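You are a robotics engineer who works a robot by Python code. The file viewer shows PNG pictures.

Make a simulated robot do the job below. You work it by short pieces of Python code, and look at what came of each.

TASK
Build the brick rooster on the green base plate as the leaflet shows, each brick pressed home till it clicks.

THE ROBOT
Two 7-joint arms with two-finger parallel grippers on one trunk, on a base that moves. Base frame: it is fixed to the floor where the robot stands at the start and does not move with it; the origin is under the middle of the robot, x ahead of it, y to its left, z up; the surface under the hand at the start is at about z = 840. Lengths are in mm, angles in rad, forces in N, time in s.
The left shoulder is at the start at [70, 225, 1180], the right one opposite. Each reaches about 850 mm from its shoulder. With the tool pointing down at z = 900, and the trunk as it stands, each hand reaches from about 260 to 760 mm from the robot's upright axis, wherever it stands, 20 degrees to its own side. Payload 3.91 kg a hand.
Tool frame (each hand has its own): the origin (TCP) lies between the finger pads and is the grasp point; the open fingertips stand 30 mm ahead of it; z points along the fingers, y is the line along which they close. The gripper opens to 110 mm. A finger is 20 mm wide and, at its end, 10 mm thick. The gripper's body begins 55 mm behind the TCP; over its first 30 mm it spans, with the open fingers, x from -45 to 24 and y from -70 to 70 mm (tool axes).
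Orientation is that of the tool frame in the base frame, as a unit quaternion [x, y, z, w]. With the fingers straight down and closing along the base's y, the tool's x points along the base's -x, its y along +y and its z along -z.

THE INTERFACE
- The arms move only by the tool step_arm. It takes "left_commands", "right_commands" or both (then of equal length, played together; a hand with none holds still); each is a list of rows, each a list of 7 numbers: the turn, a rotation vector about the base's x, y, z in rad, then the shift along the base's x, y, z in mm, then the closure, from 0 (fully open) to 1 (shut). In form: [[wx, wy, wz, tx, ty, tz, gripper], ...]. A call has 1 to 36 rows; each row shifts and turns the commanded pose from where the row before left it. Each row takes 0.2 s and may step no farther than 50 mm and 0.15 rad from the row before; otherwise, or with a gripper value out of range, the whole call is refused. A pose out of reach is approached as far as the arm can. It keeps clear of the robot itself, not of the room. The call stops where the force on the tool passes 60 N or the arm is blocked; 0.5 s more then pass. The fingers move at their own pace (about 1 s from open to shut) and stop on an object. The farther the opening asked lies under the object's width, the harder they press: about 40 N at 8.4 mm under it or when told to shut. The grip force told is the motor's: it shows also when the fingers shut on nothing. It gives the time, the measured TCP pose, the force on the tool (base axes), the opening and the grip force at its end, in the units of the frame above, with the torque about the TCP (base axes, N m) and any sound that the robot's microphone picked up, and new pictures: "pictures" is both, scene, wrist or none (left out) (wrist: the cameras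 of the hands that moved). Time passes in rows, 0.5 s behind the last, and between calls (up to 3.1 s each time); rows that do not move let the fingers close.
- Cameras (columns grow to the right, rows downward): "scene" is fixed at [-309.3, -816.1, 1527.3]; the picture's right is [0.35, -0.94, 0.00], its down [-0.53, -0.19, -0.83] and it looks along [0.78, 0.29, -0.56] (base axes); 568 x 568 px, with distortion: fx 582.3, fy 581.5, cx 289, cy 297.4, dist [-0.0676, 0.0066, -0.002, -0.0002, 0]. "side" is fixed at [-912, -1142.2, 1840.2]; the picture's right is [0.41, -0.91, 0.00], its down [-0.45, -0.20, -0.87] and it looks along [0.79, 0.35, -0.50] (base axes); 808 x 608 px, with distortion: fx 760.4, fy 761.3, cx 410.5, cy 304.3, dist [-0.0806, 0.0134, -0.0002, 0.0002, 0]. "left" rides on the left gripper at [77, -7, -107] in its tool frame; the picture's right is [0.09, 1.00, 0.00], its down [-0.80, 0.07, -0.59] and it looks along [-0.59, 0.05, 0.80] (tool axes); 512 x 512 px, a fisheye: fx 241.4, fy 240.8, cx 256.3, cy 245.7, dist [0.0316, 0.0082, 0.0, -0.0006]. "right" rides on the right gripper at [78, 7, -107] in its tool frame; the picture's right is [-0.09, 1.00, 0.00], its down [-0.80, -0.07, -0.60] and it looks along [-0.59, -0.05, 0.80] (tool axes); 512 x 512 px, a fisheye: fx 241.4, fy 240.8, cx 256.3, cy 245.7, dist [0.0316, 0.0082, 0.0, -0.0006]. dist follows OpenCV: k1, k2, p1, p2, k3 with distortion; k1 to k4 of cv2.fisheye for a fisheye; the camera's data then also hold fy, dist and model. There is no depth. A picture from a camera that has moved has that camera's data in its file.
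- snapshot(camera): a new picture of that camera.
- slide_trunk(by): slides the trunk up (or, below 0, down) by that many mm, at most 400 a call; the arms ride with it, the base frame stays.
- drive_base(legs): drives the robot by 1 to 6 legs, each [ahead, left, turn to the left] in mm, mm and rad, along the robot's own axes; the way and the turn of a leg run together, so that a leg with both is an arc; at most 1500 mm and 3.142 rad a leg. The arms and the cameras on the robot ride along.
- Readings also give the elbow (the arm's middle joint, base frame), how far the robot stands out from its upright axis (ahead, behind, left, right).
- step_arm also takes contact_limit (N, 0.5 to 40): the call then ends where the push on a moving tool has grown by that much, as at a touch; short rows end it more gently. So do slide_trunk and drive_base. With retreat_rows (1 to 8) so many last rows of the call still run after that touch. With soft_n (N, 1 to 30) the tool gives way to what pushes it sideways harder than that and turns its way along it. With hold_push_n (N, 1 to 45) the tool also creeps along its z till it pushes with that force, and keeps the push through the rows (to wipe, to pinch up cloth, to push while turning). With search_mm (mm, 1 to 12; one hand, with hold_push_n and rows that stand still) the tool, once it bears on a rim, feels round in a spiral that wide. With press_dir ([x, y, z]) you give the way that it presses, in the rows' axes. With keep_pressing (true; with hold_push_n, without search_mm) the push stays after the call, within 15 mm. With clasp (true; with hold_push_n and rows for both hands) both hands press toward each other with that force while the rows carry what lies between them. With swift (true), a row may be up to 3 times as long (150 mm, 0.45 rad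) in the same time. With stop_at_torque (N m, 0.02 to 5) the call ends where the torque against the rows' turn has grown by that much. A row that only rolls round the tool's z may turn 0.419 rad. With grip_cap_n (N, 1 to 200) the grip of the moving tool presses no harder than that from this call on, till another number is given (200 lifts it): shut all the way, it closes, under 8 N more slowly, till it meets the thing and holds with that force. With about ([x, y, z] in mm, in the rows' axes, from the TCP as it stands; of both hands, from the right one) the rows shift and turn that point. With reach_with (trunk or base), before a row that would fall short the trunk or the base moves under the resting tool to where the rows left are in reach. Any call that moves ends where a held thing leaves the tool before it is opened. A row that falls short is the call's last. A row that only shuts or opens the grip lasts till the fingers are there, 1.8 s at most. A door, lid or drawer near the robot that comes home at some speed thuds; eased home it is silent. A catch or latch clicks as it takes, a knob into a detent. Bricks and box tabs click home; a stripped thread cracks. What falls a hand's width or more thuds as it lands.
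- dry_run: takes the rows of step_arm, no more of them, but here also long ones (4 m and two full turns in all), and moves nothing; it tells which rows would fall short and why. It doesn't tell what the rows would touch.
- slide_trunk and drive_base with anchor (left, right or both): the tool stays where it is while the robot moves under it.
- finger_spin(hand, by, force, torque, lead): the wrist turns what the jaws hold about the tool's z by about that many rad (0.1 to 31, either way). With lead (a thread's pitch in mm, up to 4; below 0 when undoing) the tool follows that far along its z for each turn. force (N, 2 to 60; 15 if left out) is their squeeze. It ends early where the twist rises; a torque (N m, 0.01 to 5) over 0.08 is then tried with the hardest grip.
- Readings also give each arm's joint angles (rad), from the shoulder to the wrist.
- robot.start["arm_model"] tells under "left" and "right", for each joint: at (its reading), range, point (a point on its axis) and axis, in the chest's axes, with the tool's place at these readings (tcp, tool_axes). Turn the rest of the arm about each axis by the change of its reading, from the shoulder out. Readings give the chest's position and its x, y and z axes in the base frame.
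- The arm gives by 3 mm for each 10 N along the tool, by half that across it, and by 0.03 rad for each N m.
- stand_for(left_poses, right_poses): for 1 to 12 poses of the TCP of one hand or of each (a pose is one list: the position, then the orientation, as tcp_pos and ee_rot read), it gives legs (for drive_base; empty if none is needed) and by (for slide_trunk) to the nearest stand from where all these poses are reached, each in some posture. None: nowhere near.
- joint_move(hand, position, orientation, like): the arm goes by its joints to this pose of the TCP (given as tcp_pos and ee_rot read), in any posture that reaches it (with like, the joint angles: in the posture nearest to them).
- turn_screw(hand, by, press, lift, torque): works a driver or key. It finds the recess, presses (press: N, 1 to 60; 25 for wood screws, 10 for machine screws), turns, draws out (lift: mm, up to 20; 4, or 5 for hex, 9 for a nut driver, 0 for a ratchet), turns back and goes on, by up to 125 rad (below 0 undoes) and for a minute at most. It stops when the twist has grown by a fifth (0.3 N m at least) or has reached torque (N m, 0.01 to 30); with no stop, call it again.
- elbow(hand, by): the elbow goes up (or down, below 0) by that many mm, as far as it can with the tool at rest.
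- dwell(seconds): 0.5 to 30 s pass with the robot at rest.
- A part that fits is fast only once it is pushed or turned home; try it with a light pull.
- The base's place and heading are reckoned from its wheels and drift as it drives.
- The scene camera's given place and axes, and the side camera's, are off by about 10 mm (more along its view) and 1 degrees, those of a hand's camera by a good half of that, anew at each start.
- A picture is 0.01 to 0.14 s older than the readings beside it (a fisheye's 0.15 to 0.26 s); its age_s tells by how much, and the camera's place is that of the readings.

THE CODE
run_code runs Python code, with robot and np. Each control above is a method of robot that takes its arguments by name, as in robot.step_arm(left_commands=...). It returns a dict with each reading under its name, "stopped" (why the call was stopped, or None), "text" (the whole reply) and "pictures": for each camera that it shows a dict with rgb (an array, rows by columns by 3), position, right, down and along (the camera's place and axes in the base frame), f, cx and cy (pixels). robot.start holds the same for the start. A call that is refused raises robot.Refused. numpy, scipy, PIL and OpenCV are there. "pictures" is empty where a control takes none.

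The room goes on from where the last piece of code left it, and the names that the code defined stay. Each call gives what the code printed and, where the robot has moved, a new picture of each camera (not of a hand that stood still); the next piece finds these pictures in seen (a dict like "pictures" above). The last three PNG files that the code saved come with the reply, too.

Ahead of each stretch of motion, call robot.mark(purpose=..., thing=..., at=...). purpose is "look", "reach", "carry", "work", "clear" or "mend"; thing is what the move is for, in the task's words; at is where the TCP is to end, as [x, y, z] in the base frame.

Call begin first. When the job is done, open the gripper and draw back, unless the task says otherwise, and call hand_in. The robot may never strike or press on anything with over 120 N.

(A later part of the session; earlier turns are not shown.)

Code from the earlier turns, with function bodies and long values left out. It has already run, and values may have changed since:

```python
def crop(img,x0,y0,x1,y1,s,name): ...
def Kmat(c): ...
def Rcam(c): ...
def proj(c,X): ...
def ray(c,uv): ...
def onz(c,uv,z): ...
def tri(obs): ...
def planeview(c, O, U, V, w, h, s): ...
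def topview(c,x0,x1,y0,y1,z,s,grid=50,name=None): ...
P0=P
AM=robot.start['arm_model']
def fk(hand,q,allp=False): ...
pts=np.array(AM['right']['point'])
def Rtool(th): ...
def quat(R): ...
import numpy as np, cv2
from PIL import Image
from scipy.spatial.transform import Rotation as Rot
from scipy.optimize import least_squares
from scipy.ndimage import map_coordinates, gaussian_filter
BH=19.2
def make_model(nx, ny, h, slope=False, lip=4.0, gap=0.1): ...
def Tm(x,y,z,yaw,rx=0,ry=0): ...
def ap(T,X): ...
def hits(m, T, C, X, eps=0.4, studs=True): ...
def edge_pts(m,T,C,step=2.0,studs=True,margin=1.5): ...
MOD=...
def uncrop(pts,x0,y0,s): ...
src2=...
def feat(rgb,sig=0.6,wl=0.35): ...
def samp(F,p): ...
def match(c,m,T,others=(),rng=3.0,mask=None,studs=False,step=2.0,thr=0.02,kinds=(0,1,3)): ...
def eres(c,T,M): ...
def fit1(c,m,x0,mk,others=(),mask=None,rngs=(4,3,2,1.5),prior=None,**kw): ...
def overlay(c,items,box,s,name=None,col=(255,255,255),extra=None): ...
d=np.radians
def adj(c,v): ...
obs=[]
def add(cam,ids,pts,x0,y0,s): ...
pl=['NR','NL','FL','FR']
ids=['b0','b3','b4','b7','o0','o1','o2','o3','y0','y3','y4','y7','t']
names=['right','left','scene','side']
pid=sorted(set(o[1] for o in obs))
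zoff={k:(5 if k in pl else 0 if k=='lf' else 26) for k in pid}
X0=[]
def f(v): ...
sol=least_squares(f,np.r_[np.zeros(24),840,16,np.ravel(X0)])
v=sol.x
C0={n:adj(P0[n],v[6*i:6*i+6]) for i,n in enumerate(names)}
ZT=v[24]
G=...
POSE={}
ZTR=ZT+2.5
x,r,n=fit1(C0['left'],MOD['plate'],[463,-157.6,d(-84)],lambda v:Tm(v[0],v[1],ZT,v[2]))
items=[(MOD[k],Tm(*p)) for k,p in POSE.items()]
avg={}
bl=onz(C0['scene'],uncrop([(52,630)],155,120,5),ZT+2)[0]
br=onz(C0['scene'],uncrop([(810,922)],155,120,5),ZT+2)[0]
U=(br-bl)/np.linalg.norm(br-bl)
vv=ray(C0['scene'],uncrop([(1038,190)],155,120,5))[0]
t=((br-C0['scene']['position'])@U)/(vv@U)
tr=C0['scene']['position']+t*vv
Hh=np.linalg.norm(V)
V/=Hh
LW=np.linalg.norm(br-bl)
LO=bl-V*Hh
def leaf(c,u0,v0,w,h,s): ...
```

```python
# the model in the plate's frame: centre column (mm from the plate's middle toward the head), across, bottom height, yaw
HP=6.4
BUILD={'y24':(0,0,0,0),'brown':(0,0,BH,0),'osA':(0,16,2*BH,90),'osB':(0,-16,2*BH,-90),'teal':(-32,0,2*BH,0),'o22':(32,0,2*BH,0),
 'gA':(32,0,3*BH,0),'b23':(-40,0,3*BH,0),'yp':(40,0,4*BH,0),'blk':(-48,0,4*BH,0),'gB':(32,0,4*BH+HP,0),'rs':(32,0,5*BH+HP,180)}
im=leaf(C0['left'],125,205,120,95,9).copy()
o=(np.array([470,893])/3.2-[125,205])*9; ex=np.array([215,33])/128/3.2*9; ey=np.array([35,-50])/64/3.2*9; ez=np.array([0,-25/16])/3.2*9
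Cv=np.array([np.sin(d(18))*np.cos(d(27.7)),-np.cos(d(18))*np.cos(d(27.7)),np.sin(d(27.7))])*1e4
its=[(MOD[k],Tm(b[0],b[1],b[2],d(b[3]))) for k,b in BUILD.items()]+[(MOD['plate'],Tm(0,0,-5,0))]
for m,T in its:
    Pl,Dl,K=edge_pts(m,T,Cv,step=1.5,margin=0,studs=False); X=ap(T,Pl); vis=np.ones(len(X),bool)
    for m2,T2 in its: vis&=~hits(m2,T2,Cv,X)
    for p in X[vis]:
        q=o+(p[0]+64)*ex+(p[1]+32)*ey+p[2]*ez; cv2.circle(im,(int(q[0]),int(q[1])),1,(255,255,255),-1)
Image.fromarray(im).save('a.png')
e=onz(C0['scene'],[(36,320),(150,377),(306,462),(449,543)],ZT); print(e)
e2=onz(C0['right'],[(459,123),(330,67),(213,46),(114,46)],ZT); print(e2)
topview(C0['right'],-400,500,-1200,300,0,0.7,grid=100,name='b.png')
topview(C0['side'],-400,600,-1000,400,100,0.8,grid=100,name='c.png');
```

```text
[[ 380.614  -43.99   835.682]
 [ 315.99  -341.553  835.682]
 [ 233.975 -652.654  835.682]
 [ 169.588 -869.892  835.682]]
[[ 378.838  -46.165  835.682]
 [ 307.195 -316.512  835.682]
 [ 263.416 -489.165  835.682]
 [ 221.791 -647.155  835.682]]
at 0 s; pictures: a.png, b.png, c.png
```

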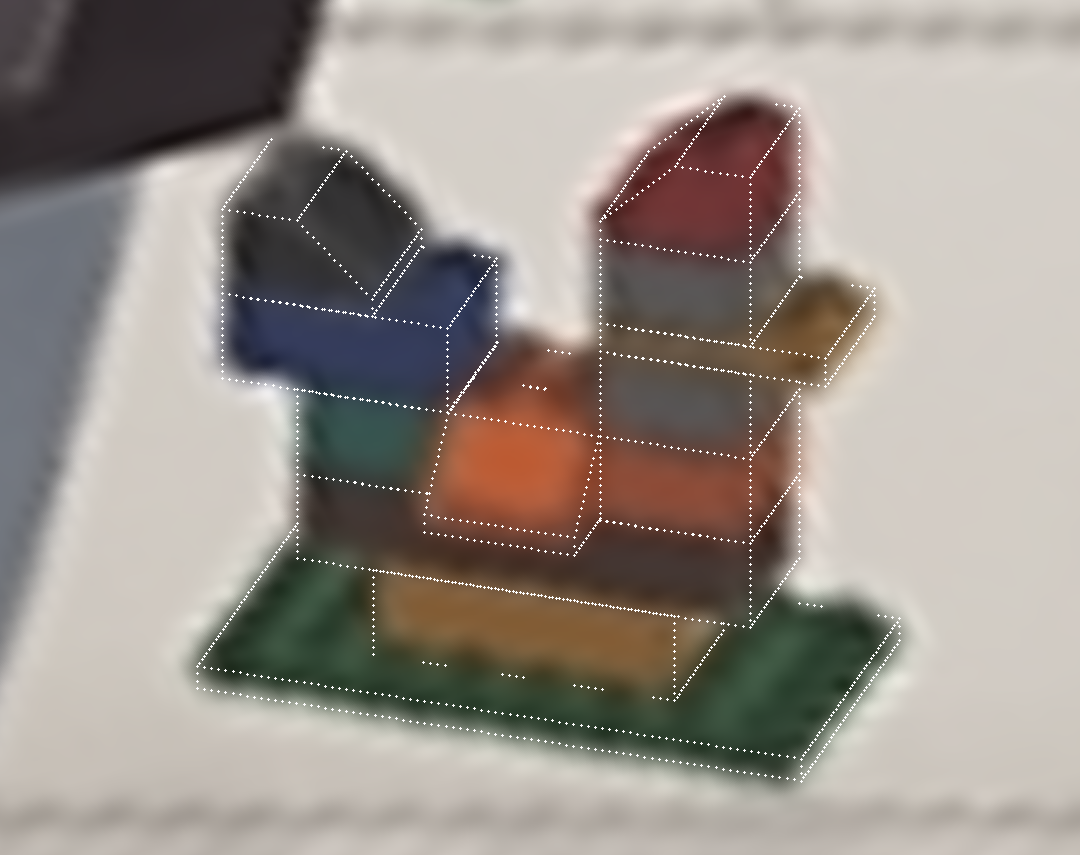

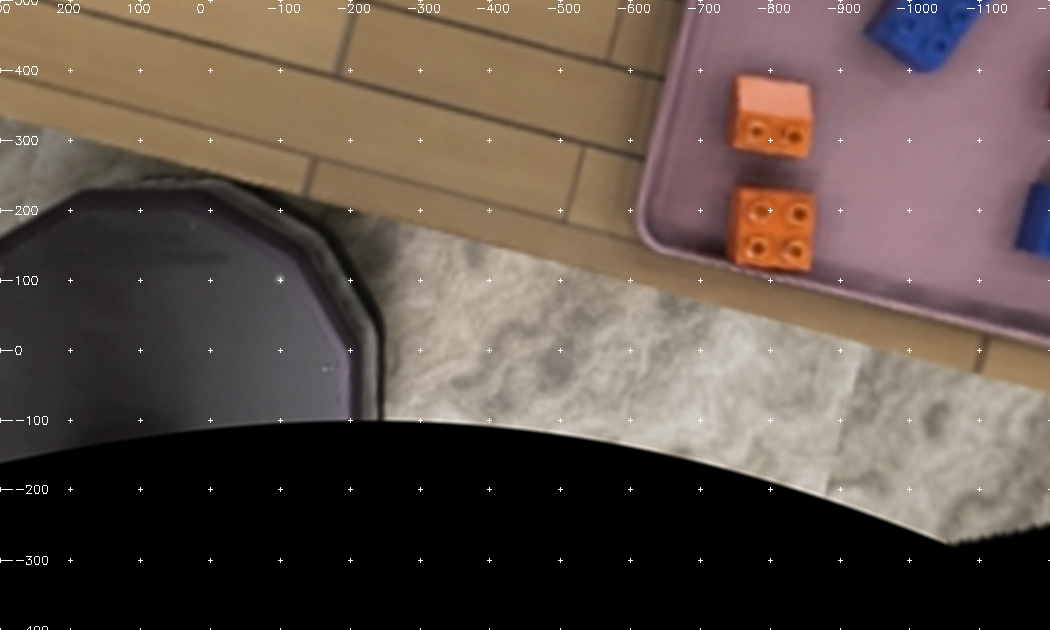

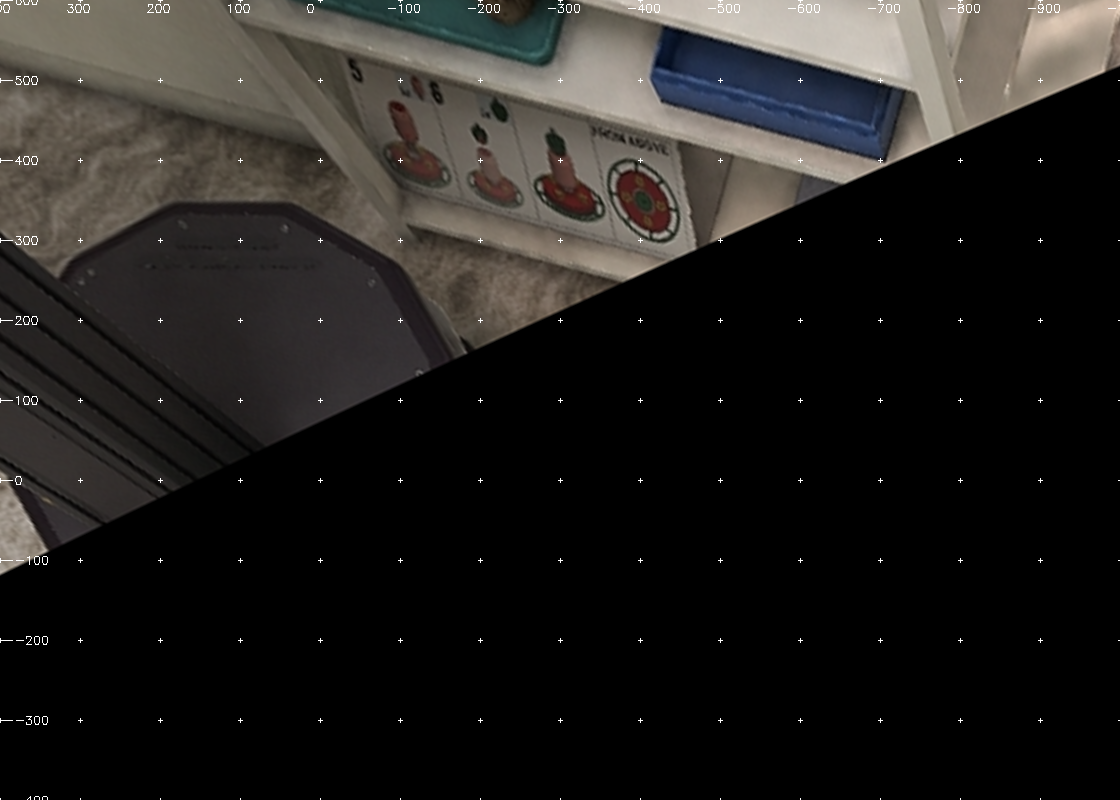

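```python
RNG=np.array(AM['right']['range'])
def ik(pos,R,q0,hand='right',wm=0.02):
    mid=RNG.mean(1); half=(RNG[:,1]-RNG[:,0])/2
    def f(q):
        p,Rt=fk(hand,q)
        return np.r_[(p-pos)/10,Rot.from_matrix(Rt@R.T).as_rotvec()*30,wm*((q-mid)/half)**3*3]
    s=least_squares(f,np.clip(q0,RNG[:,0]+1e-3,RNG[:,1]-1e-3),bounds=(RNG[:,0],RNG[:,1]),max_nfev=60)
    p,Rt=fk(hand,s.x); return s.x,np.linalg.norm(p-pos)
nn_=np.array([0.9677,-0.252]); tt_=np.array([-0.252,-0.9677])
TP=Tm(*POSE['plate'][:2],ZT+5,POSE['plate'][3])
jobs=[]
for k,th in [('y24',116),('brown',126),('osA',-3),('osB',52),('teal',48),('o22',-5),('gA',114),('b23',144),('yp',27),('blk',28),('gB',102),('rs',38)]:
    jobs.append((k,np.r_[POSE[k][:2],873],th))
for k,th in [('y24',96),('osA',6),('blk',-84),('rs',-84),('rs',96)]:
    b=BUILD[k]; jobs.append(('P'+k,ap(TP,[b[0],b[1],b[2]+38+30]),th))
def torobot(X,B,h,zc):
    return Rot.from_rotvec([0,0,-h]).apply(np.array(X)-[B[0],B[1],0])-[4.8,-1.8,zc]
for hdeg,tS,zc in [(30,480,1230),(45,480,1250),(60,480,1260),(60,450,1230)]:
    h=d(hdeg); off=Rot.from_rotvec([0,0,h]).apply([70,-225,0])[:2]
    B=nn_*70+tt_*(tS-off@tt_); print('stand',hdeg,B.round(),zc,'shoulder',(B+off).round())
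    q=np.array(AM['right']['at'])
    for k,X,th in jobs:
        pr=torobot(X,B,h,zc); q1,e=ik(pr,Rtool(d(th)-h),q)
        print('  ',k,pr.round(),'dist',np.linalg.norm(pr+[0,0,190]-pts[1]).round(),q1.round(2),round(e,1))
```

```text
stand 30 [ -25. -375.] 1230 shoulder [ 148. -535.]
   y24 [ 224. -695. -357.] dist 526.0 [ 0.09  1.9  -1.02  1.37 -0.7   0.49 -0.1 ] 0.0
   brown [ 305. -523. -357.] dist 419.0 [-0.03  1.92 -0.65  1.85 -0.84  0.17  0.12] 0.0
   osA [ 224. -331. -357.] dist 255.0 [ 0.23  1.8  -0.83  2.46 -1.01 -0.28  2.83] 0.0
   osB [ 338. -656. -357.] dist 538.0 [-0.62  1.86 -0.14  1.26 -0.88  0.44  1.11] 0.0
   teal [ 310. -394. -357.] dist 343.0 [-0.32  1.87 -0.24  2.14 -0.95 -0.04  1.83] 0.0
   o22 [ 184. -309. -357.] dist 223.0 [ 2.11  2.   -2.55  2.51 -1.47 -0.5   2.78] 9.0
   gA [ 396. -496. -357.] dist 461.0 [-0.73  2.04  0.04  1.67 -0.81  0.27  0.5 ] 0.0
   b23 [ 230. -417. -357.] dist 305.0 [ 0.37  1.97 -1.05  2.29 -0.84 -0.1  -0.02] 0.0
   yp [ 408. -571. -357.] dist 517.0 [-0.85  2.05  0.05  1.41 -0.77  0.43  1.87] 0.0
   blk [ 145. -522. -357.] dist 352.0 [ 0.55  2.2  -1.5   2.13 -0.61  0.08  1.6 ] 0.0
   gB [ 306. -735. -357.] dist 591.0 [ 1.29  1.39 -1.71  0.67 -1.27  0.28 -0.36] 0.0
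   rs [ 150. -649. -357.] dist 466.0 [ 0.38  2.07 -1.42  1.68 -0.56  0.37  1.29] 0.0
   Py24 [ 526.  -54. -321.] dist 508.0 [-1.15  2.57  0.92  1.84 -0.89  0.2   1.66] 82.8
   PosA [ 541.  -61. -283.] dist 511.0 [-1.15  2.57  1.    1.7  -1.03  0.32  3.  ] 81.4
   Pblk [ 546.  -10. -245.] dist 528.0 [-1.15  2.57  0.91  1.02 -1.47  0.98  3.  ] 270.1
   Prs [ 514.  -84. -219.] dist 470.0 [-1.15  2.57  0.8   0.97 -1.47  1.05  3.  ] 225.7
   Prs [ 514.  -84. -219.] dist 470.0 [-1.15  2.57  1.18  1.76 -1.23  0.3   1.61] 39.5
stand 45 [ -40. -430.] 1250 shoulder [ 169. -540.]
   y24 [  86. -701. -377.] dist 515.0 [ 0.23  2.01 -1.58  1.48 -0.26  0.52  0.2 ] 0.0
   brown [ 208. -556. -377.] dist 408.0 [ 0.36  2.02 -1.25  1.91 -0.65  0.15  0.21] 0.0
   osA [ 180. -350. -377.] dist 254.0 [ 0.2   1.95 -1.07  2.48 -0.7  -0.34  2.91] 0.0
   osB [ 205. -693. -377.] dist 525.0 [ 0.33  1.85 -1.23  1.36 -0.74  0.42  1.21] 0.0
   teal [ 246. -433. -377.] dist 335.0 [ 0.28  1.9  -0.99  2.18 -0.82 -0.09  1.88] 0.0
   o22 [ 147. -318. -377.] dist 226.0 [ 2.    2.33 -2.5   2.51 -1.47 -0.65  2.74] 6.8
   gA [ 303. -553. -377.] dist 449.0 [-0.07  1.86 -0.65  1.72 -0.83  0.18  0.5 ] 0.0
   b23 [ 163. -434. -377.] dist 299.0 [-0.01  2.17 -1.13  2.34 -0.35 -0.11  0.14] 0.0
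   yp [ 295. -629. -377.] dist 503.0 [-0.04  1.78 -0.67  1.45 -0.89  0.29  1.8 ] 0.0
   blk [  54. -514. -377.] dist 347.0 [-0.04  2.24 -1.6   2.17  0.06  0.07  1.86] 0.0
   gB [ 155. -761. -377.] dist 578.0 [ 0.34  1.77 -1.35  1.05 -0.71  0.61  0.18] 0.0
   rs [  26. -638. -377.] dist 458.0 [ 0.48  2.17 -1.85  1.74 -0.26  0.36  1.44] 0.0
   Py24 [ 543. -161. -341.] dist 505.0 [-1.15  2.57  0.76  1.7  -0.86  0.26  1.77] 47.5
   PosA [ 556. -171. -303.] dist 506.0 [-1.15  2.57  0.86  1.49 -1.07  0.43  3.  ] 58.6
   Pblk [ 573. -123. -265.] dist 523.0 [-1.15  2.57  0.62  0.85 -1.47  1.21  3.  ] 249.0
   Prs [ 523. -186. -239.] dist 462.0 [-1.15  2.57  0.43  0.82 -1.47  1.36  3.  ] 213.8
   Prs [ 523. -186. -239.] dist 462.0 [-1.15  2.57  1.02  1.59 -1.25  0.34  1.66] 2.2
stand 60 [ -55. -490.] 1260 shoulder [ 175. -541.]
   y24 [ -40. -685. -387.] dist 513.0 [ 0.55  2.08 -2.09  1.49 -0.1   0.51  0.3 ] 0.0
   brown [ 115. -576. -387.] dist 408.0 [ 0.16  2.13 -1.48  1.94 -0.25  0.2   0.42] 0.0
   osA [ 141. -370. -387.] dist 258.0 [ 0.59  2.02 -1.59  2.47 -0.63 -0.37  2.92] 0.0
   osB [  77. -707. -387.] dist 524.0 [ 0.12  1.98 -1.58  1.44 -0.14  0.53  1.64] 0.0
   teal [ 184. -467. -387.] dist 336.0 [ 0.35  2.04 -1.3   2.19 -0.59 -0.07  1.97] 0.0
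   o22 [ 118. -330. -387.] dist 231.0 [ 1.91  2.57 -2.42  2.51 -1.42 -0.69  2.72] 2.8
   gA [ 208. -598. -387.] dist 448.0 [ 0.27  1.97 -1.22  1.75 -0.61  0.24  0.63] 0.0
   b23 [ 104. -447. -387.] dist 301.0 [ 0.15  2.18 -1.49  2.33 -0.22 -0.14  0.18] 0.0
   yp [ 180. -669. -387.] dist 502.0 [ 0.45  1.91 -1.4   1.5  -0.66  0.36  1.95] 0.0
   blk [ -22. -495. -387.] dist 348.0 [-0.3   2.12 -1.75  2.16  0.45 -0.    2.02] 0.0
   gB [  11. -760. -387.] dist 576.0 [ 0.22  1.86 -1.88  1.15  0.1   0.7   0.82] 0.0
   rs [ -81. -608. -387.] dist 457.0 [ 0.37  2.12 -2.19  1.74  0.18  0.34  1.7 ] 0.0
   Py24 [ 542. -281. -351.] dist 506.0 [-1.15  2.57  0.55  1.52 -0.78  0.38  1.87] 11.4
   PosA [ 551. -294. -313.] dist 506.0 [-1.15  2.44  0.76  1.37 -1.1   0.47  3.  ] 46.8
   Pblk [ 580. -252. -275.] dist 523.0 [-1.15  2.57  0.15  0.74 -1.47  1.63  3.  ] 231.4
   Prs [ 516. -300. -249.] dist 461.0 [-1.15  2.57 -0.11  0.78 -1.47  1.84  3.  ] 203.8
   Prs [ 516. -300. -249.] dist 461.0 [-0.93  2.46  0.61  1.64 -1.02  0.46  1.78] 0.0
stand 60 [ -48. -461.] 1230 shoulder [ 182. -512.]
   y24 [ -69. -693. -357.] dist 517.0 [ 0.61  2.17 -2.12  1.47 -0.16  0.57  0.2 ] 0.0
   brown [  86. -584. -357.] dist 399.0 [ 0.12  2.24 -1.54  1.98 -0.16  0.27  0.4 ] 0.0
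   osA [ 113. -378. -357.] dist 233.0 [ 1.76  2.57 -2.13  2.51 -1.43 -0.46  2.63] 0.8
   osB [  49. -715. -357.] dist 521.0 [ 0.39  2.06 -1.73  1.44 -0.31  0.57  1.46] 0.0
   teal [ 156. -475. -357.] dist 316.0 [ 0.62  2.19 -1.5   2.26 -0.68 -0.03  1.86] 0.0
   o22 [  90. -338. -357.] dist 205.0 [ 1.73  2.57 -2.26  2.51 -1.35 -0.52  2.64] 26.4
   gA [ 179. -606. -357.] dist 434.0 [ 0.41  2.08 -1.35  1.81 -0.63  0.27  0.57] 0.0
   b23 [  75. -455. -357.] dist 286.0 [ 0.33  2.34 -1.67  2.38 -0.26 -0.06  0.05] 0.0
   yp [ 152. -677. -357.] dist 492.0 [ 0.52  2.01 -1.47  1.54 -0.68  0.4   1.9 ] 0.0
   blk [ -51. -503. -357.] dist 347.0 [-0.14  2.2  -1.96  2.16  0.45  0.1   1.93] 0.0
   gB [ -18. -768. -357.] dist 577.0 [ 0.62  1.97 -2.03  1.13 -0.26  0.75  0.48] 0.0
   rs [-110. -616. -357.] dist 462.0 [ 0.36  2.18 -2.25  1.72  0.22  0.43  1.67] 0.0
   Py24 [ 513. -289. -321.] dist 471.0 [-1.1   2.48  0.61  1.61 -0.9   0.35  1.83] 0.0
   PosA [ 522. -302. -283.] dist 473.0 [-1.15  2.35  0.87  1.44 -1.23  0.4   3.  ] 33.5
   Pblk [ 551. -260. -245.] dist 490.0 [-1.15  2.57  0.05  0.75 -1.47  1.73  3.  ] 219.0
   Prs [ 487. -308. -219.] dist 431.0 [-1.15  2.57 -0.21  0.78 -1.47  1.93  3.  ] 198.5
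   Prs [ 487. -308. -219.] dist 431.0 [-0.77  2.4   0.55  1.77 -1.06  0.47  1.79] 0.0
at 0 s; pictures: none, as the robot has not moved
```

```python
import time
# fast FK + Jacobian
class Arm:
    def __init__(s,hand):
        m=AM[hand]; s.a=np.array(m['axis']); s.a/=np.linalg.norm(s.a,axis=1)[:,None]; s.p=np.array(m['point']); s.q0=np.array(m['at'])
        s.tcp=np.array(m['tcp']); u,_,vt=np.linalg.svd(np.array(m['tool_axes']).T); s.R0=u@vt
        s.K=[np.array([[0,-a[2],a[1]],[a[2],0,-a[0]],[-a[1],a[0],0]]) for a in s.a]; s.K2=[k@k for k in s.K]
    def fk(s,q):
        R=np.eye(3); t=np.zeros(3); P=np.zeros((7,3)); A=np.zeros((7,3))
        for i in range(7):
            P[i]=R@s.p[i]+t; A[i]=R@s.a[i]; dq=q[i]-s.q0[i]
            Ri=np.eye(3)+np.sin(dq)*s.K[i]+(1-np.cos(dq))*s.K2[i]
            t=R@(s.p[i]-Ri@s.p[i])+t; R=R@Ri
        pos=R@s.tcp+t
        J=np.r_[np.cross(A,pos-P).T/300,A.T]
        return pos,R@s.R0,P,J
    def ik(s,pos,R,q,it=80,free7=True):
        q=np.array(q,float); lo=RNG[:,0].copy(); hi=RNG[:,1].copy()
        if free7: lo[6]=-20; hi[6]=20
        for n in range(it):
            p,Rt,P,J=s.fk(q); E=R@Rt.T
            e=np.r_[(pos-p)/300,cv2.Rodrigues(E)[0].ravel()]
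            Ji=J.T@np.linalg.inv(J@J.T+1e-4*np.eye(6))
            g=np.exp(-(q-lo)/0.25)-np.exp(-(hi-q)/0.25)
            dq=Ji@e+((np.eye(7)-Ji@J)@g*0.25 if n<it-8 else 0)
            dq*=min(1,0.3/(np.abs(dq).max()+1e-9)); q=np.clip(q+dq,lo,hi)
        p,Rt,P,J=s.fk(q)
        return q,np.linalg.norm(p-pos),np.minimum(q-lo,hi-q)[:6].min(),P
AR=Arm('right'); AL=Arm('left')
qA=np.array(AM['right']['at']); qB=np.array([2.1,0.7,-2.0,1.5,-1.0,0.3,1.0])
t0=time.time()
for hdeg,tS,zc in [(15,480,1240),(30,480,1270),(40,480,1280),(50,470,1280)]:
    h=d(hdeg); off=Rot.from_rotvec([0,0,h]).apply([70,-225,0])[:2]
    B=nn_*70+tt_*(tS-off@tt_); print('stand',hdeg,B.round(),zc,'shoulder',(B+off).round())
    for k,X,th in jobs:
        pr=torobot(X,B,h,zc); q1,e,mg,Pj=AR.ik(pr,Rtool(d(th)-h),qB)
        print('  %-6s'%k,'dist',np.linalg.norm(pr+[0,0,190]-pts[1]).round(),q1.round(2),round(e,1),'margin',round(mg,2),'elbow z',round(Pj[3,2]+zc))
print(time.time()-t0)
```

```text
stand 15 [ -13. -326.] 1240 shoulder [ 113. -525.]
  y24    dist 559.0 [ 1.49  1.38 -1.9   1.   -1.22  0.2  -0.53] 0.0 margin 0.25 elbow z 1229
  brown  dist 456.0 [ 1.55  1.38 -1.89  1.62 -1.23 -0.02 -0.13] 0.0 margin 0.24 elbow z 1234
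  osA    dist 289.0 [ 1.35  1.48 -1.8   2.32 -1.25 -0.31  2.68] 0.0 margin 0.19 elbow z 1227
  osB    dist 575.0 [ 1.56  1.09 -2.04  0.89 -1.19  0.29  0.78] 0.0 margin 0.28 elbow z 1231
  teal   dist 378.0 [ 1.59  1.3  -1.96  1.97 -1.22 -0.13  1.64] 0.0 margin 0.24 elbow z 1236
  o22    dist 255.0 [ 1.16  1.55 -1.69  2.45 -1.22 -0.4   2.75] 0.0 margin 0.06 elbow z 1229
  gA     dist 497.0 [ 1.64  1.06 -2.04  1.41 -1.18  0.1   0.2 ] 0.0 margin 0.29 elbow z 1244
  b23    dist 340.0 [ 1.21  1.6  -1.61  2.12 -1.22 -0.2  -0.19] 0.0 margin 0.25 elbow z 1237
  yp     dist 554.0 [ 1.6   0.98 -2.06  1.07 -1.17  0.23  1.49] 0.0 margin 0.29 elbow z 1239
  blk    dist 385.0 [ 0.81  1.89 -1.39  1.97 -0.98  0.    1.45] 0.0 margin 0.48 elbow z 1296
  gB     dist 626.0 [ 1.44  0.87 -2.44  0.35 -1.    0.84 -0.16] 0.0 margin 0.12 elbow z 1201
  rs     dist 498.0 [ 1.01  1.7  -1.46  1.42 -1.13  0.14  0.92] 0.0 margin 0.33 elbow z 1254
  Py24   dist 526.0 [ 1.75 -0.06 -2.1   1.27 -1.1   0.33  1.51] 0.0 margin 0.35 elbow z 1285
  PosA   dist 530.0 [ 1.85 -0.07 -2.12  1.25 -1.1   0.44  3.07] 0.0 margin 0.33 elbow z 1313
  Pblk   dist 543.0 [ 1.93 -0.21 -2.13  1.16 -1.11  0.57 -1.57] 0.0 margin 0.19 elbow z 1335
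  Prs    dist 489.0 [ 2.06  0.05 -2.13  1.49 -1.08  0.53 -1.55] 0.0 margin 0.39 elbow z 1373
  Prs    dist 489.0 [ 2.06  0.05 -2.13  1.49 -1.08  0.53  1.59] 0.0 margin 0.39 elbow z 1373
stand 30 [ -25. -375.] 1270 shoulder [ 148. -535.]
  y24    dist 540.0 [ 0.93  1.72 -1.61  1.23 -0.96  0.3  -0.33] 0.0 margin 0.51 elbow z 1286
  brown  dist 437.0 [ 1.06  1.68 -1.58  1.74 -1.06 -0.03 -0.05] 0.0 margin 0.4 elbow z 1277
  osA    dist 283.0 [ 0.95  1.66 -1.62  2.36 -1.03 -0.41  2.72] 0.0 margin 0.15 elbow z 1275
  osB    dist 552.0 [ 1.28  1.47 -1.77  1.09 -1.13  0.19  0.86] 0.0 margin 0.34 elbow z 1254
  teal   dist 364.0 [ 1.17  1.56 -1.67  2.04 -1.12 -0.22  1.69] 0.0 margin 0.34 elbow z 1261
  o22    dist 254.0 [ 0.85  1.7  -1.64  2.47 -0.94 -0.52  2.77] 0.0 margin 0.05 elbow z 1283
  gA     dist 477.0 [ 1.4   1.39 -1.82  1.53 -1.15 -0.01  0.24] 0.0 margin 0.32 elbow z 1254
  b23    dist 329.0 [ 0.89  1.82 -1.57  2.2  -0.93 -0.23 -0.12] 0.0 margin 0.32 elbow z 1306
  yp     dist 531.0 [ 1.42  1.34 -1.87  1.23 -1.14  0.11  1.55] 0.0 margin 0.32 elbow z 1253
  blk    dist 373.0 [ 0.74  2.09 -1.68  2.05 -0.64 -0.01  1.54] 0.0 margin 0.46 elbow z 1366
  gB     dist 603.0 [ 1.29  1.33 -1.95  0.66 -1.09  0.45 -0.24] 0.0 margin 0.38 elbow z 1240
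  rs     dist 482.0 [ 0.82  1.96 -1.7   1.58 -0.74  0.25  1.14] 0.0 margin 0.6 elbow z 1335
  Py24   dist 520.0 [ 1.68  0.18 -2.1   1.31 -1.1   0.23  1.57] 0.0 margin 0.37 elbow z 1294
  PosA   dist 520.0 [ 1.77  0.18 -2.13  1.31 -1.11  0.33  3.14] 0.0 margin 0.36 elbow z 1322
  Pblk   dist 534.0 [ 1.86  0.03 -2.15  1.22 -1.11  0.46 -1.5 ] 0.0 margin 0.35 elbow z 1346
  Prs    dist 474.0 [ 1.98  0.29 -2.16  1.55 -1.11  0.41 -1.49] 0.0 margin 0.36 elbow z 1379
  Prs    dist 474.0 [ 1.98  0.29 -2.16  1.55 -1.11  0.41  1.66] 0.0 margin 0.36 elbow z 1379
stand 40 [ -35. -411.] 1280 shoulder [ 163. -539.]
  y24    dist 531.0 [ 0.86  1.88 -1.79  1.34 -0.71  0.38 -0.15] 0.0 margin 0.68 elbow z 1326
  brown  dist 428.0 [ 0.9   1.83 -1.59  1.81 -0.89  0.02  0.04] 0.0 margin 0.58 elbow z 1317
  osA    dist 280.0 [ 0.84  1.76 -1.65  2.38 -0.87 -0.44  2.77] 0.0 margin 0.13 elbow z 1305
  osB    dist 542.0 [ 0.99  1.66 -1.64  1.21 -0.98  0.26  0.99] 0.0 margin 0.49 elbow z 1285
  teal   dist 357.0 [ 0.98  1.7  -1.59  2.08 -1.   -0.21  1.75] 0.0 margin 0.43 elbow z 1292
  o22    dist 254.0 [ 0.74  1.77 -1.68  2.48 -0.78 -0.56  2.81] 0.0 margin 0.04 elbow z 1309
  gA     dist 467.0 [ 1.17  1.57 -1.66  1.59 -1.08 -0.01  0.3 ] 0.0 margin 0.38 elbow z 1272
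  b23    dist 323.0 [ 0.81  1.94 -1.66  2.23 -0.76 -0.23 -0.07] 0.0 margin 0.28 elbow z 1342
  yp     dist 520.0 [ 1.19  1.53 -1.69  1.31 -1.08  0.11  1.6 ] 0.0 margin 0.38 elbow z 1268
  blk    dist 368.0 [ 0.55  2.15 -1.79  2.09 -0.36  0.    1.65] 0.0 margin 0.42 elbow z 1404
  gB     dist 593.0 [ 0.91  1.57 -1.69  0.85 -0.95  0.48 -0.08] 0.0 margin 0.52 elbow z 1268
  rs     dist 475.0 [ 0.77  2.07 -1.9   1.65 -0.51  0.29  1.28] 0.0 margin 0.49 elbow z 1368
  Py24   dist 517.0 [ 1.65  0.34 -2.1   1.32 -1.1   0.19  1.6 ] 0.0 margin 0.37 elbow z 1295
  PosA   dist 516.0 [ 1.75  0.34 -2.13  1.33 -1.12  0.28  3.16] 0.0 margin 0.35 elbow z 1323
  Pblk   dist 530.0 [ 1.83  0.19 -2.17  1.24 -1.13  0.42 -1.48] 0.0 margin 0.34 elbow z 1348
  Prs    dist 469.0 [ 1.96  0.46 -2.18  1.57 -1.14  0.35 -1.46] 0.0 margin 0.32 elbow z 1376
  Prs    dist 469.0 [ 1.96  0.46 -2.18  1.57 -1.14  0.35  1.68] 0.0 margin 0.32 elbow z 1376
stand 50 [ -42. -440.] 1280 shoulder [ 175. -531.]
  y24    dist 528.0 [ 0.91  2.02 -2.03  1.38 -0.54  0.43 -0.05] 0.0 margin 0.54 elbow z 1344
  brown  dist 421.0 [ 0.81  1.99 -1.68  1.86 -0.71  0.07  0.12] 0.0 margin 0.57 elbow z 1352
  osA    dist 274.0 [ 0.75  1.9  -1.7   2.41 -0.71 -0.43  2.79] 0.0 margin 0.1 elbow z 1337
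  osB    dist 536.0 [ 0.88  1.84 -1.75  1.3  -0.77  0.37  1.14] 0.0 margin 0.7 elbow z 1317
  teal   dist 349.0 [ 0.86  1.87 -1.61  2.13 -0.85 -0.18  1.79] 0.0 margin 0.38 elbow z 1326
  o22    dist 249.0 [ 0.63  1.88 -1.73  2.5  -0.59 -0.56  2.82] 0.0 margin 0.01 elbow z 1338
  gA     dist 458.0 [ 0.96  1.76 -1.59  1.66 -0.95  0.06  0.37] 0.0 margin 0.52 elbow z 1302
  b23    dist 317.0 [ 0.68  2.07 -1.72  2.26 -0.56 -0.21 -0.02] 0.0 margin 0.25 elbow z 1376
  yp     dist 512.0 [ 0.96  1.73 -1.62  1.39 -0.95  0.2   1.7 ] 0.0 margin 0.52 elbow z 1296
  blk    dist 366.0 [ 0.23  2.14 -1.86  2.1   0.01  0.02  1.8 ] 0.0 margin 0.41 elbow z 1422
  gB     dist 588.0 [ 0.79  1.76 -1.88  1.   -0.61  0.62  0.22] 0.0 margin 0.68 elbow z 1303
  rs     dist 473.0 [ 0.66  2.13 -2.09  1.67 -0.22  0.34  1.43] 0.0 margin 0.43 elbow z 1390
  Py24   dist 505.0 [ 1.65  0.55 -2.09  1.39 -1.11  0.16  1.63] 0.0 margin 0.35 elbow z 1294
  PosA   dist 503.0 [ 1.76  0.55 -2.13  1.39 -1.14  0.24  3.19] 0.0 margin 0.33 elbow z 1321
  Pblk   dist 518.0 [ 1.84  0.39 -2.17  1.31 -1.15  0.37 -1.46] 0.0 margin 0.32 elbow z 1347
  Prs    dist 456.0 [ 1.97  0.66 -2.19  1.63 -1.19  0.3  -1.45] 0.0 margin 0.28 elbow z 1368
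  Prs    dist 456.0 [ 1.97  0.66 -2.19  1.63 -1.19  0.3   1.69] 0.0 margin 0.28 elbow z 1368
3.8749539852142334
at 0 s; pictures: none, as the robot has not moved
```

```python
h=d(45); tS=500; off=Rot.from_rotvec([0,0,h]).apply([70,-225,0])[:2]
B=nn_*68+tt_*(tS-off@tt_); print(B)
def eq(X): return Rot.from_rotvec([0,0,-h]).apply(np.array(X,float)-[B[0],B[1],100])
def dry(seq):
    p=np.array(robot.start['right_tcp_pos']); th=0; R=[];L=[]
    for i,(X,t) in enumerate(seq):
        x=eq(X); t=d(t)-h
        R.append([0,0,t-th,*(x-p),0.5]); p=x; th=t
        L.append([0,0,0,-100,230,0,0] if i==0 else [0]*7)
    r=robot.dry_run(right_commands=R,left_commands=L); print(r['text'])
def pk(k,th): return [(np.r_[POSE[k][:2],960],th),(np.r_[POSE[k][:2],873],th),(np.r_[POSE[k][:2],960],th)]
def pl_(k,th):
    b=BUILD[k]; X=ap(TP,[b[0],b[1],b[2]+36]); return [(X+[0,0,60],th),(X,th),(X+[0,0,60],th)]
dry(pk('y24',116)+pl_('y24',96)+pk('brown',126)+pl_('brown',96))
dry(pk('y24',116)+pl_('y24',96)+pk('osA',177)+pl_('osA',186))
dry(pk('y24',116)+pl_('y24',96)+pk('o22',175)+pl_('o22',96))
dry(pk('y24',116)+pl_('y24',96)+pk('gB',102)+pl_('gB',96))
```

```text
[ -46.716 -449.219]
every row is in reach
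right hand would fall short: row 7, 9 (row 7: joint 4, 5 at its end (1 is at the shoulder); short by 37.0 mm and 0.122 rad; another posture of the arm reaches the last pose; with reach_with the robot looks for a place from which the rows are in reach)
right hand would fall short: row 7, 8, 9, 10 (row 7: joint 4 at its end (1 is at the shoulder); short by 95.0 mm and 0.314 rad; another posture of the arm reaches the last pose; with reach_with the robot looks for a place from which the rows are in reach)
right hand would fall short: row 10, 11, 12 (row 10: joint 5 at its end (1 is at the shoulder); short by 337.0 mm and 0.052 rad; another posture of the arm reaches the last pose; with reach_with the robot looks for a place from which the rows are in reach)
at 0 s; pictures: scene, side
```

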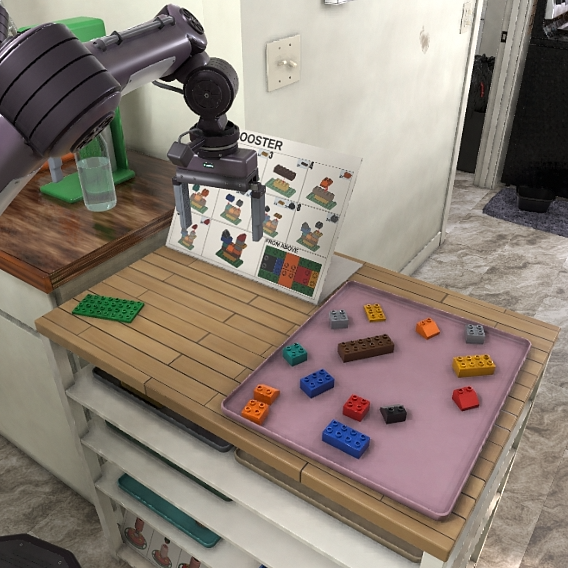

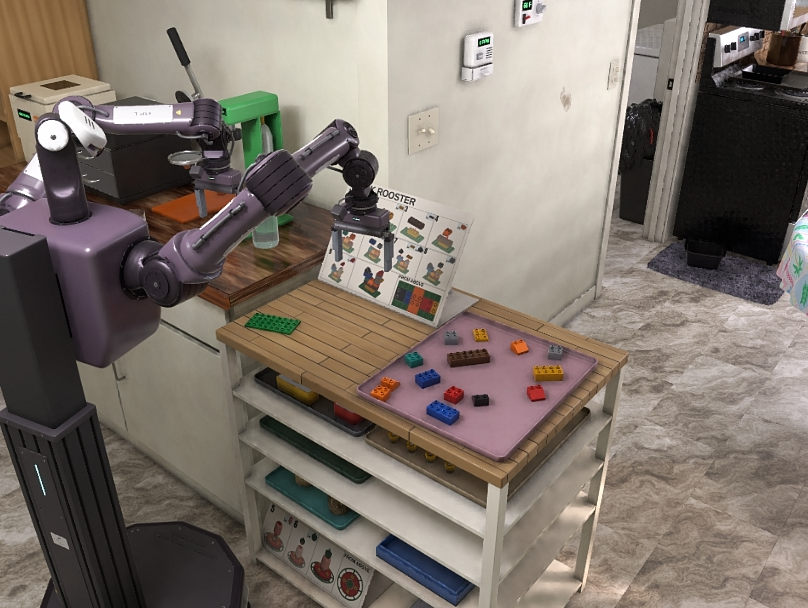

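```python
def eq(X): return Rot.from_rotvec([0,0,-h]).apply(np.array(X,float)-[B[0],B[1],DZ])
def dry(seq):
    p=np.array(robot.start['right_tcp_pos']); th=0; R=[];L=[]
    for i,(X,t) in enumerate(seq):
        x=eq(X); t=d(t)-h
        R.append([0,0,t-th,*(x-p),0.5]); p=x; th=t
        L.append([0,0,0,-100,230,0,0] if i==0 else [0]*7)
    r=robot.dry_run(right_commands=R,left_commands=L); return r['text']
def pk(k,th,hz=930): return [(np.r_[POSE[k][:2],hz],th),(np.r_[POSE[k][:2],873],th),(np.r_[POSE[k][:2],hz],th)]
def pl_(k,th):
    b=BUILD[k]; X=ap(TP,[b[0],b[1],b[2]+36]); return [(X+[0,0,50],th),(X,th),(X+[0,0,50],th)]
PLAN=[('brown',126,96),('osA',177,186),('osB',232,186),('teal',48,96),('o22',175,96),('gA',114,96),('b23',144,96),('yp',27,96),('blk',208,96),('gB',102,96),('rs',218,96)]
t0=time.time()
for hdeg,tS,DZ in [(30,490,120),(45,490,140)]:
    h=d(hdeg); off=Rot.from_rotvec([0,0,h]).apply([70,-225,0])[:2]; B=nn_*68+tt_*(tS-off@tt_); print('stand',hdeg,B.round(),DZ)
    for k,a,b in PLAN:
        print('  ',k,dry(pk('y24',116)+pl_('y24',96)+pk(k,a)+pl_(k,b))[:150])
print(time.time()-t0)
```

```text
stand 30 [ -30. -384.] 120
   brown every row is in reach
   osA every row is in reach
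   osB every row is in reach
   teal every row is in reach
   o22 right hand would fall short: row 7, 9 (row 7: joint 3, 4 at its end (1 is at the shoulder); short by 11.0 mm and 0.035 rad; another posture of the arm
   gA every row is in reach
   b23 every row is in reach
   yp every row is in reach
   blk every row is in reach
   gB every row is in reach
   rs every row is in reach
stand 45 [ -44. -440.] 140
   brown every row is in reach
   osA every row is in reach
   osB every row is in reach
   teal every row is in reach
   o22 every row is in reach
   gA every row is in reach
   b23 every row is in reach
   yp every row is in reach
   blk every row is in reach
   gB every row is in reach
   rs every row is in reach
9.939744710922241
at 0 s; pictures: scene, side
```

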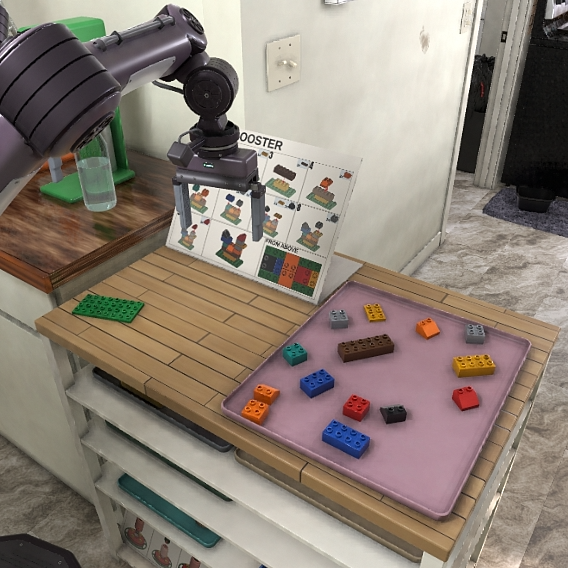

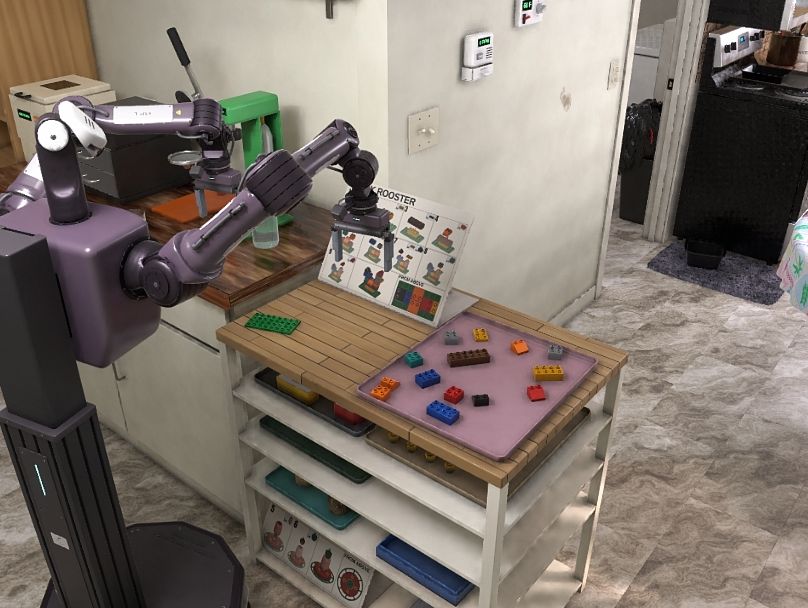

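```python
LOG=[]
def show(r,hand='right'):
    print('t',r['t'],'stopped',r['stopped'],'pos',r[hand+'_tcp_pos'],'rot',r[hand+'_ee_rot'],'F',r[hand+'_ft_force'],'T',r[hand+'_ft_torque'],'gap',r[hand+'_finger_gap'],'grip',r[hand+'_grasp_force'],'q',r[hand+'_joint angles'])
h=d(45); B=np.array([-44.,-440.])
leg=Rot.from_rotvec([0,0,-h/2]).apply([B[0],B[1],0])[:2]*(h/2)/np.sin(h/2); print(leg)
robot.mark(purpose='reach',thing='yellow 2x4 brick',at=[521,-863,873])
r=robot.slide_trunk(by=140); print(r['text'])
r=robot.drive_base(legs=[[float(leg[0]),float(leg[1]),float(h)]]); print(r['text']); LAST=r
```

```text
[-214.502 -399.867]
t: 2.3
left_tcp_pos: [512.6, -6.6, 1253.7]
left_ee_rot: [0.001, 1.0, 0.001, -0.001]
left_ft_force: [0.5, 0.1, -0.2]
left_ft_torque: [-0.01, -0.02, 0.0]
left_finger_gap: 109.9
left_grasp_force: 0.0
left_joint angles: [2.271, 0.026, -1.983, 1.257, -1.461, 0.777, 2.697]
left_elbow: [305.3, 210.9, 1508.5]
right_tcp_pos: [421.7, -447.8, 1259.1]
right_ee_rot: [0.0, 1.0, 0.001, -0.001]
right_ft_force: [-0.1, -0.5, 0.0]
right_ft_torque: [-0.03, 0.01, -0.01]
right_finger_gap: 110.0
right_grasp_force: 0.0
right_joint angles: [-0.148, 2.32, 0.18, 1.688, -1.443, 0.731, 1.866]
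right_elbow: [120.0, -443.8, 1521.0]
trunk travel left (down, up): [-815.0, 125.0]
robot x, y, heading: [-0.0, 0.6, 0.0]
stands out: [564.0, 265.0, 286.0, 520.0]
chest position: [4.8, -2.4, 1319.3]
chest axes: [[1.0, 0.0, -0.0041], [0.0, 1.0, 0.0021], [0.0041, -0.0021, 1.0]]
t: 5.8
left_tcp_pos: [311.9, -74.7, 1254.9]
left_ee_rot: [-0.395, 0.919, 0.0, -0.001]
left_ft_force: [0.0, -0.4, 0.8]
left_ft_torque: [-0.02, 0.0, 0.0]
left_finger_gap: 109.9
left_grasp_force: 0.1
left_joint angles: [2.272, 0.026, -1.983, 1.257, -1.461, 0.778, 2.695]
left_elbow: [6.6, -71.1, 1507.3]
right_tcp_pos: [571.1, -444.0, 1259.7]
right_ee_rot: [-0.396, 0.918, 0.001, -0.001]
right_ft_force: [0.4, -0.3, -0.1]
right_ft_torque: [-0.01, -0.03, 0.0]
right_finger_gap: 110.0
right_grasp_force: 0.1
right_joint angles: [-0.148, 2.321, 0.182, 1.688, -1.443, 0.731, 1.866]
right_elbow: [358.6, -659.5, 1521.2]
trunk travel left (down, up): [-815.0, 125.0]
robot x, y, heading: [-41.3, -445.3, 0.816]
stands out: [564.0, 265.0, 286.0, 520.0]
chest position: [-37.4, -441.5, 1320.2]
chest axes: [[0.6876, 0.7261, -0.0036], [-0.7261, 0.6876, 0.0024], [0.0042, 0.001, 1.0]]
at 6 s; pictures: scene, right, left, side
```

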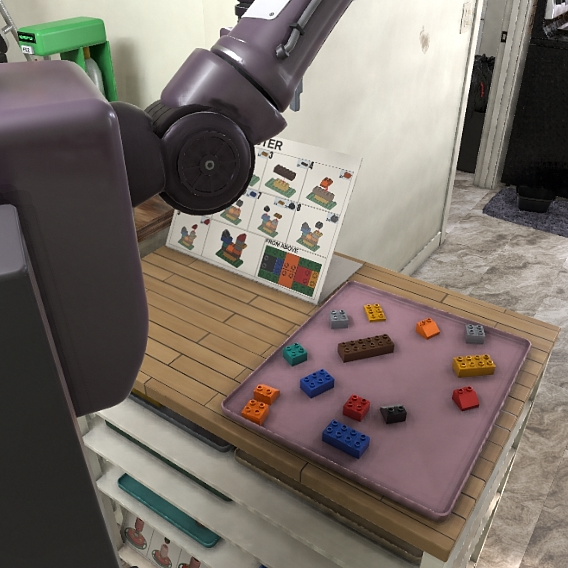

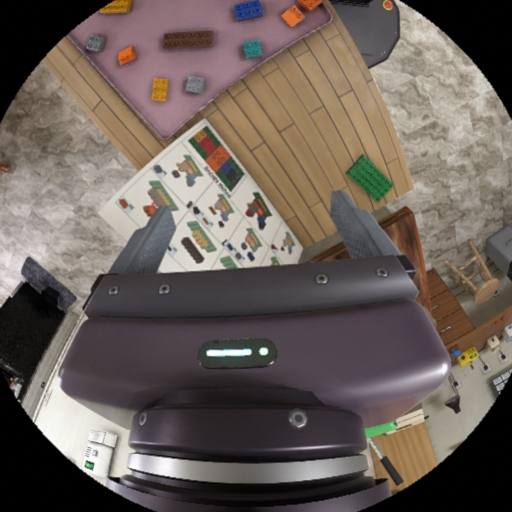

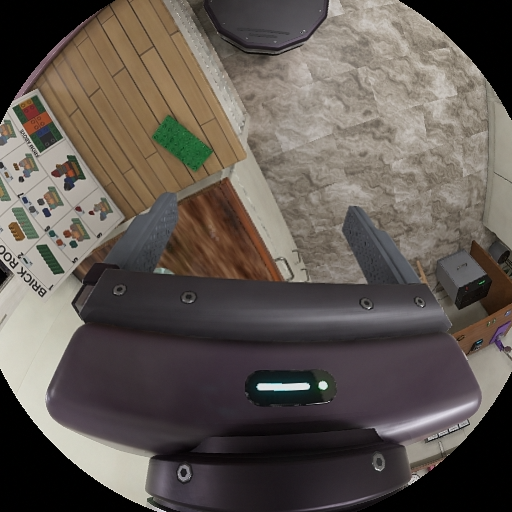

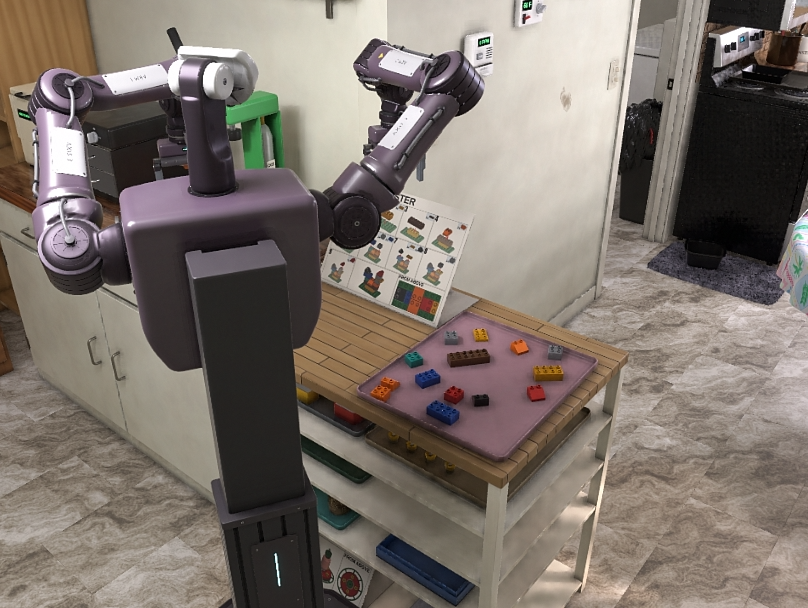

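```python
P1={k:dict(v) for k,v in seen.items()}
print({k:v for k,v in P1['right'].items() if k!='rgb'}); print(LAST['right_ee_rot'],LAST['right_tcp_pos'])
vb=sol.x[:24].reshape(4,6)
DEL={'right':np.r_[Rcam(P0['right'])@vb[0,:3],Rcam(P0['right'])@vb[0,3:]],'left':np.r_[Rcam(P0['left'])@vb[1,:3],Rcam(P0['left'])@vb[1,3:]]}
print(DEL)
def cadj(c,dl,extra=None):
    R=Rcam(c); v=np.r_[R.T@dl[:3],R.T@dl[3:6]]
    if extra is not None: v=v+extra
    return adj(c,v)
c=cadj(P1['right'],DEL['right'])
items=[(MOD[k],Tm(*p)) for k,p in POSE.items()]
overlay(c,items,(70,0,410,220),4,'a.png')
cl=cadj(P1['left'],DEL['left'])
overlay(cl,items,(130,95,240,190),8,'b.png')
# leaflet's left part, now seen by the left camera
cl['avg']=np.mean([robot.snapshot(camera='left')['pictures']['left']['rgb'].astype(np.float32) for i in range(4)],0)
Image.fromarray(leaf(cl,0,0,LW,Hh,3.0)).save('c.png')
```

```text
{'position': array([ 513.4, -495.3, 1368.4]), 'right': array([-0.663,  0.748,  0.002]), 'down': array([0.603, 0.533, 0.593]), 'along': array([ 0.443,  0.395, -0.805]), 'f': 241.4, 'cx': 256.3, 'cy': 245.7, 'fy': 240.8, 'dist': array([ 0.032,  0.008,  0.   , -0.001]), 'model': 'fisheye', 'age_s': 0.168}
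[-0.396, 0.918, 0.001, -0.001] [571.1, -444.0, 1259.7]
{'right': array([ 5.986,  1.739, -6.542,  0.002,  0.007,  0.005]), 'left': array([-3.898, -3.066,  3.798,  0.002,  0.005,  0.005])}
at 6 s; pictures: a.png, b.png, c.png
```

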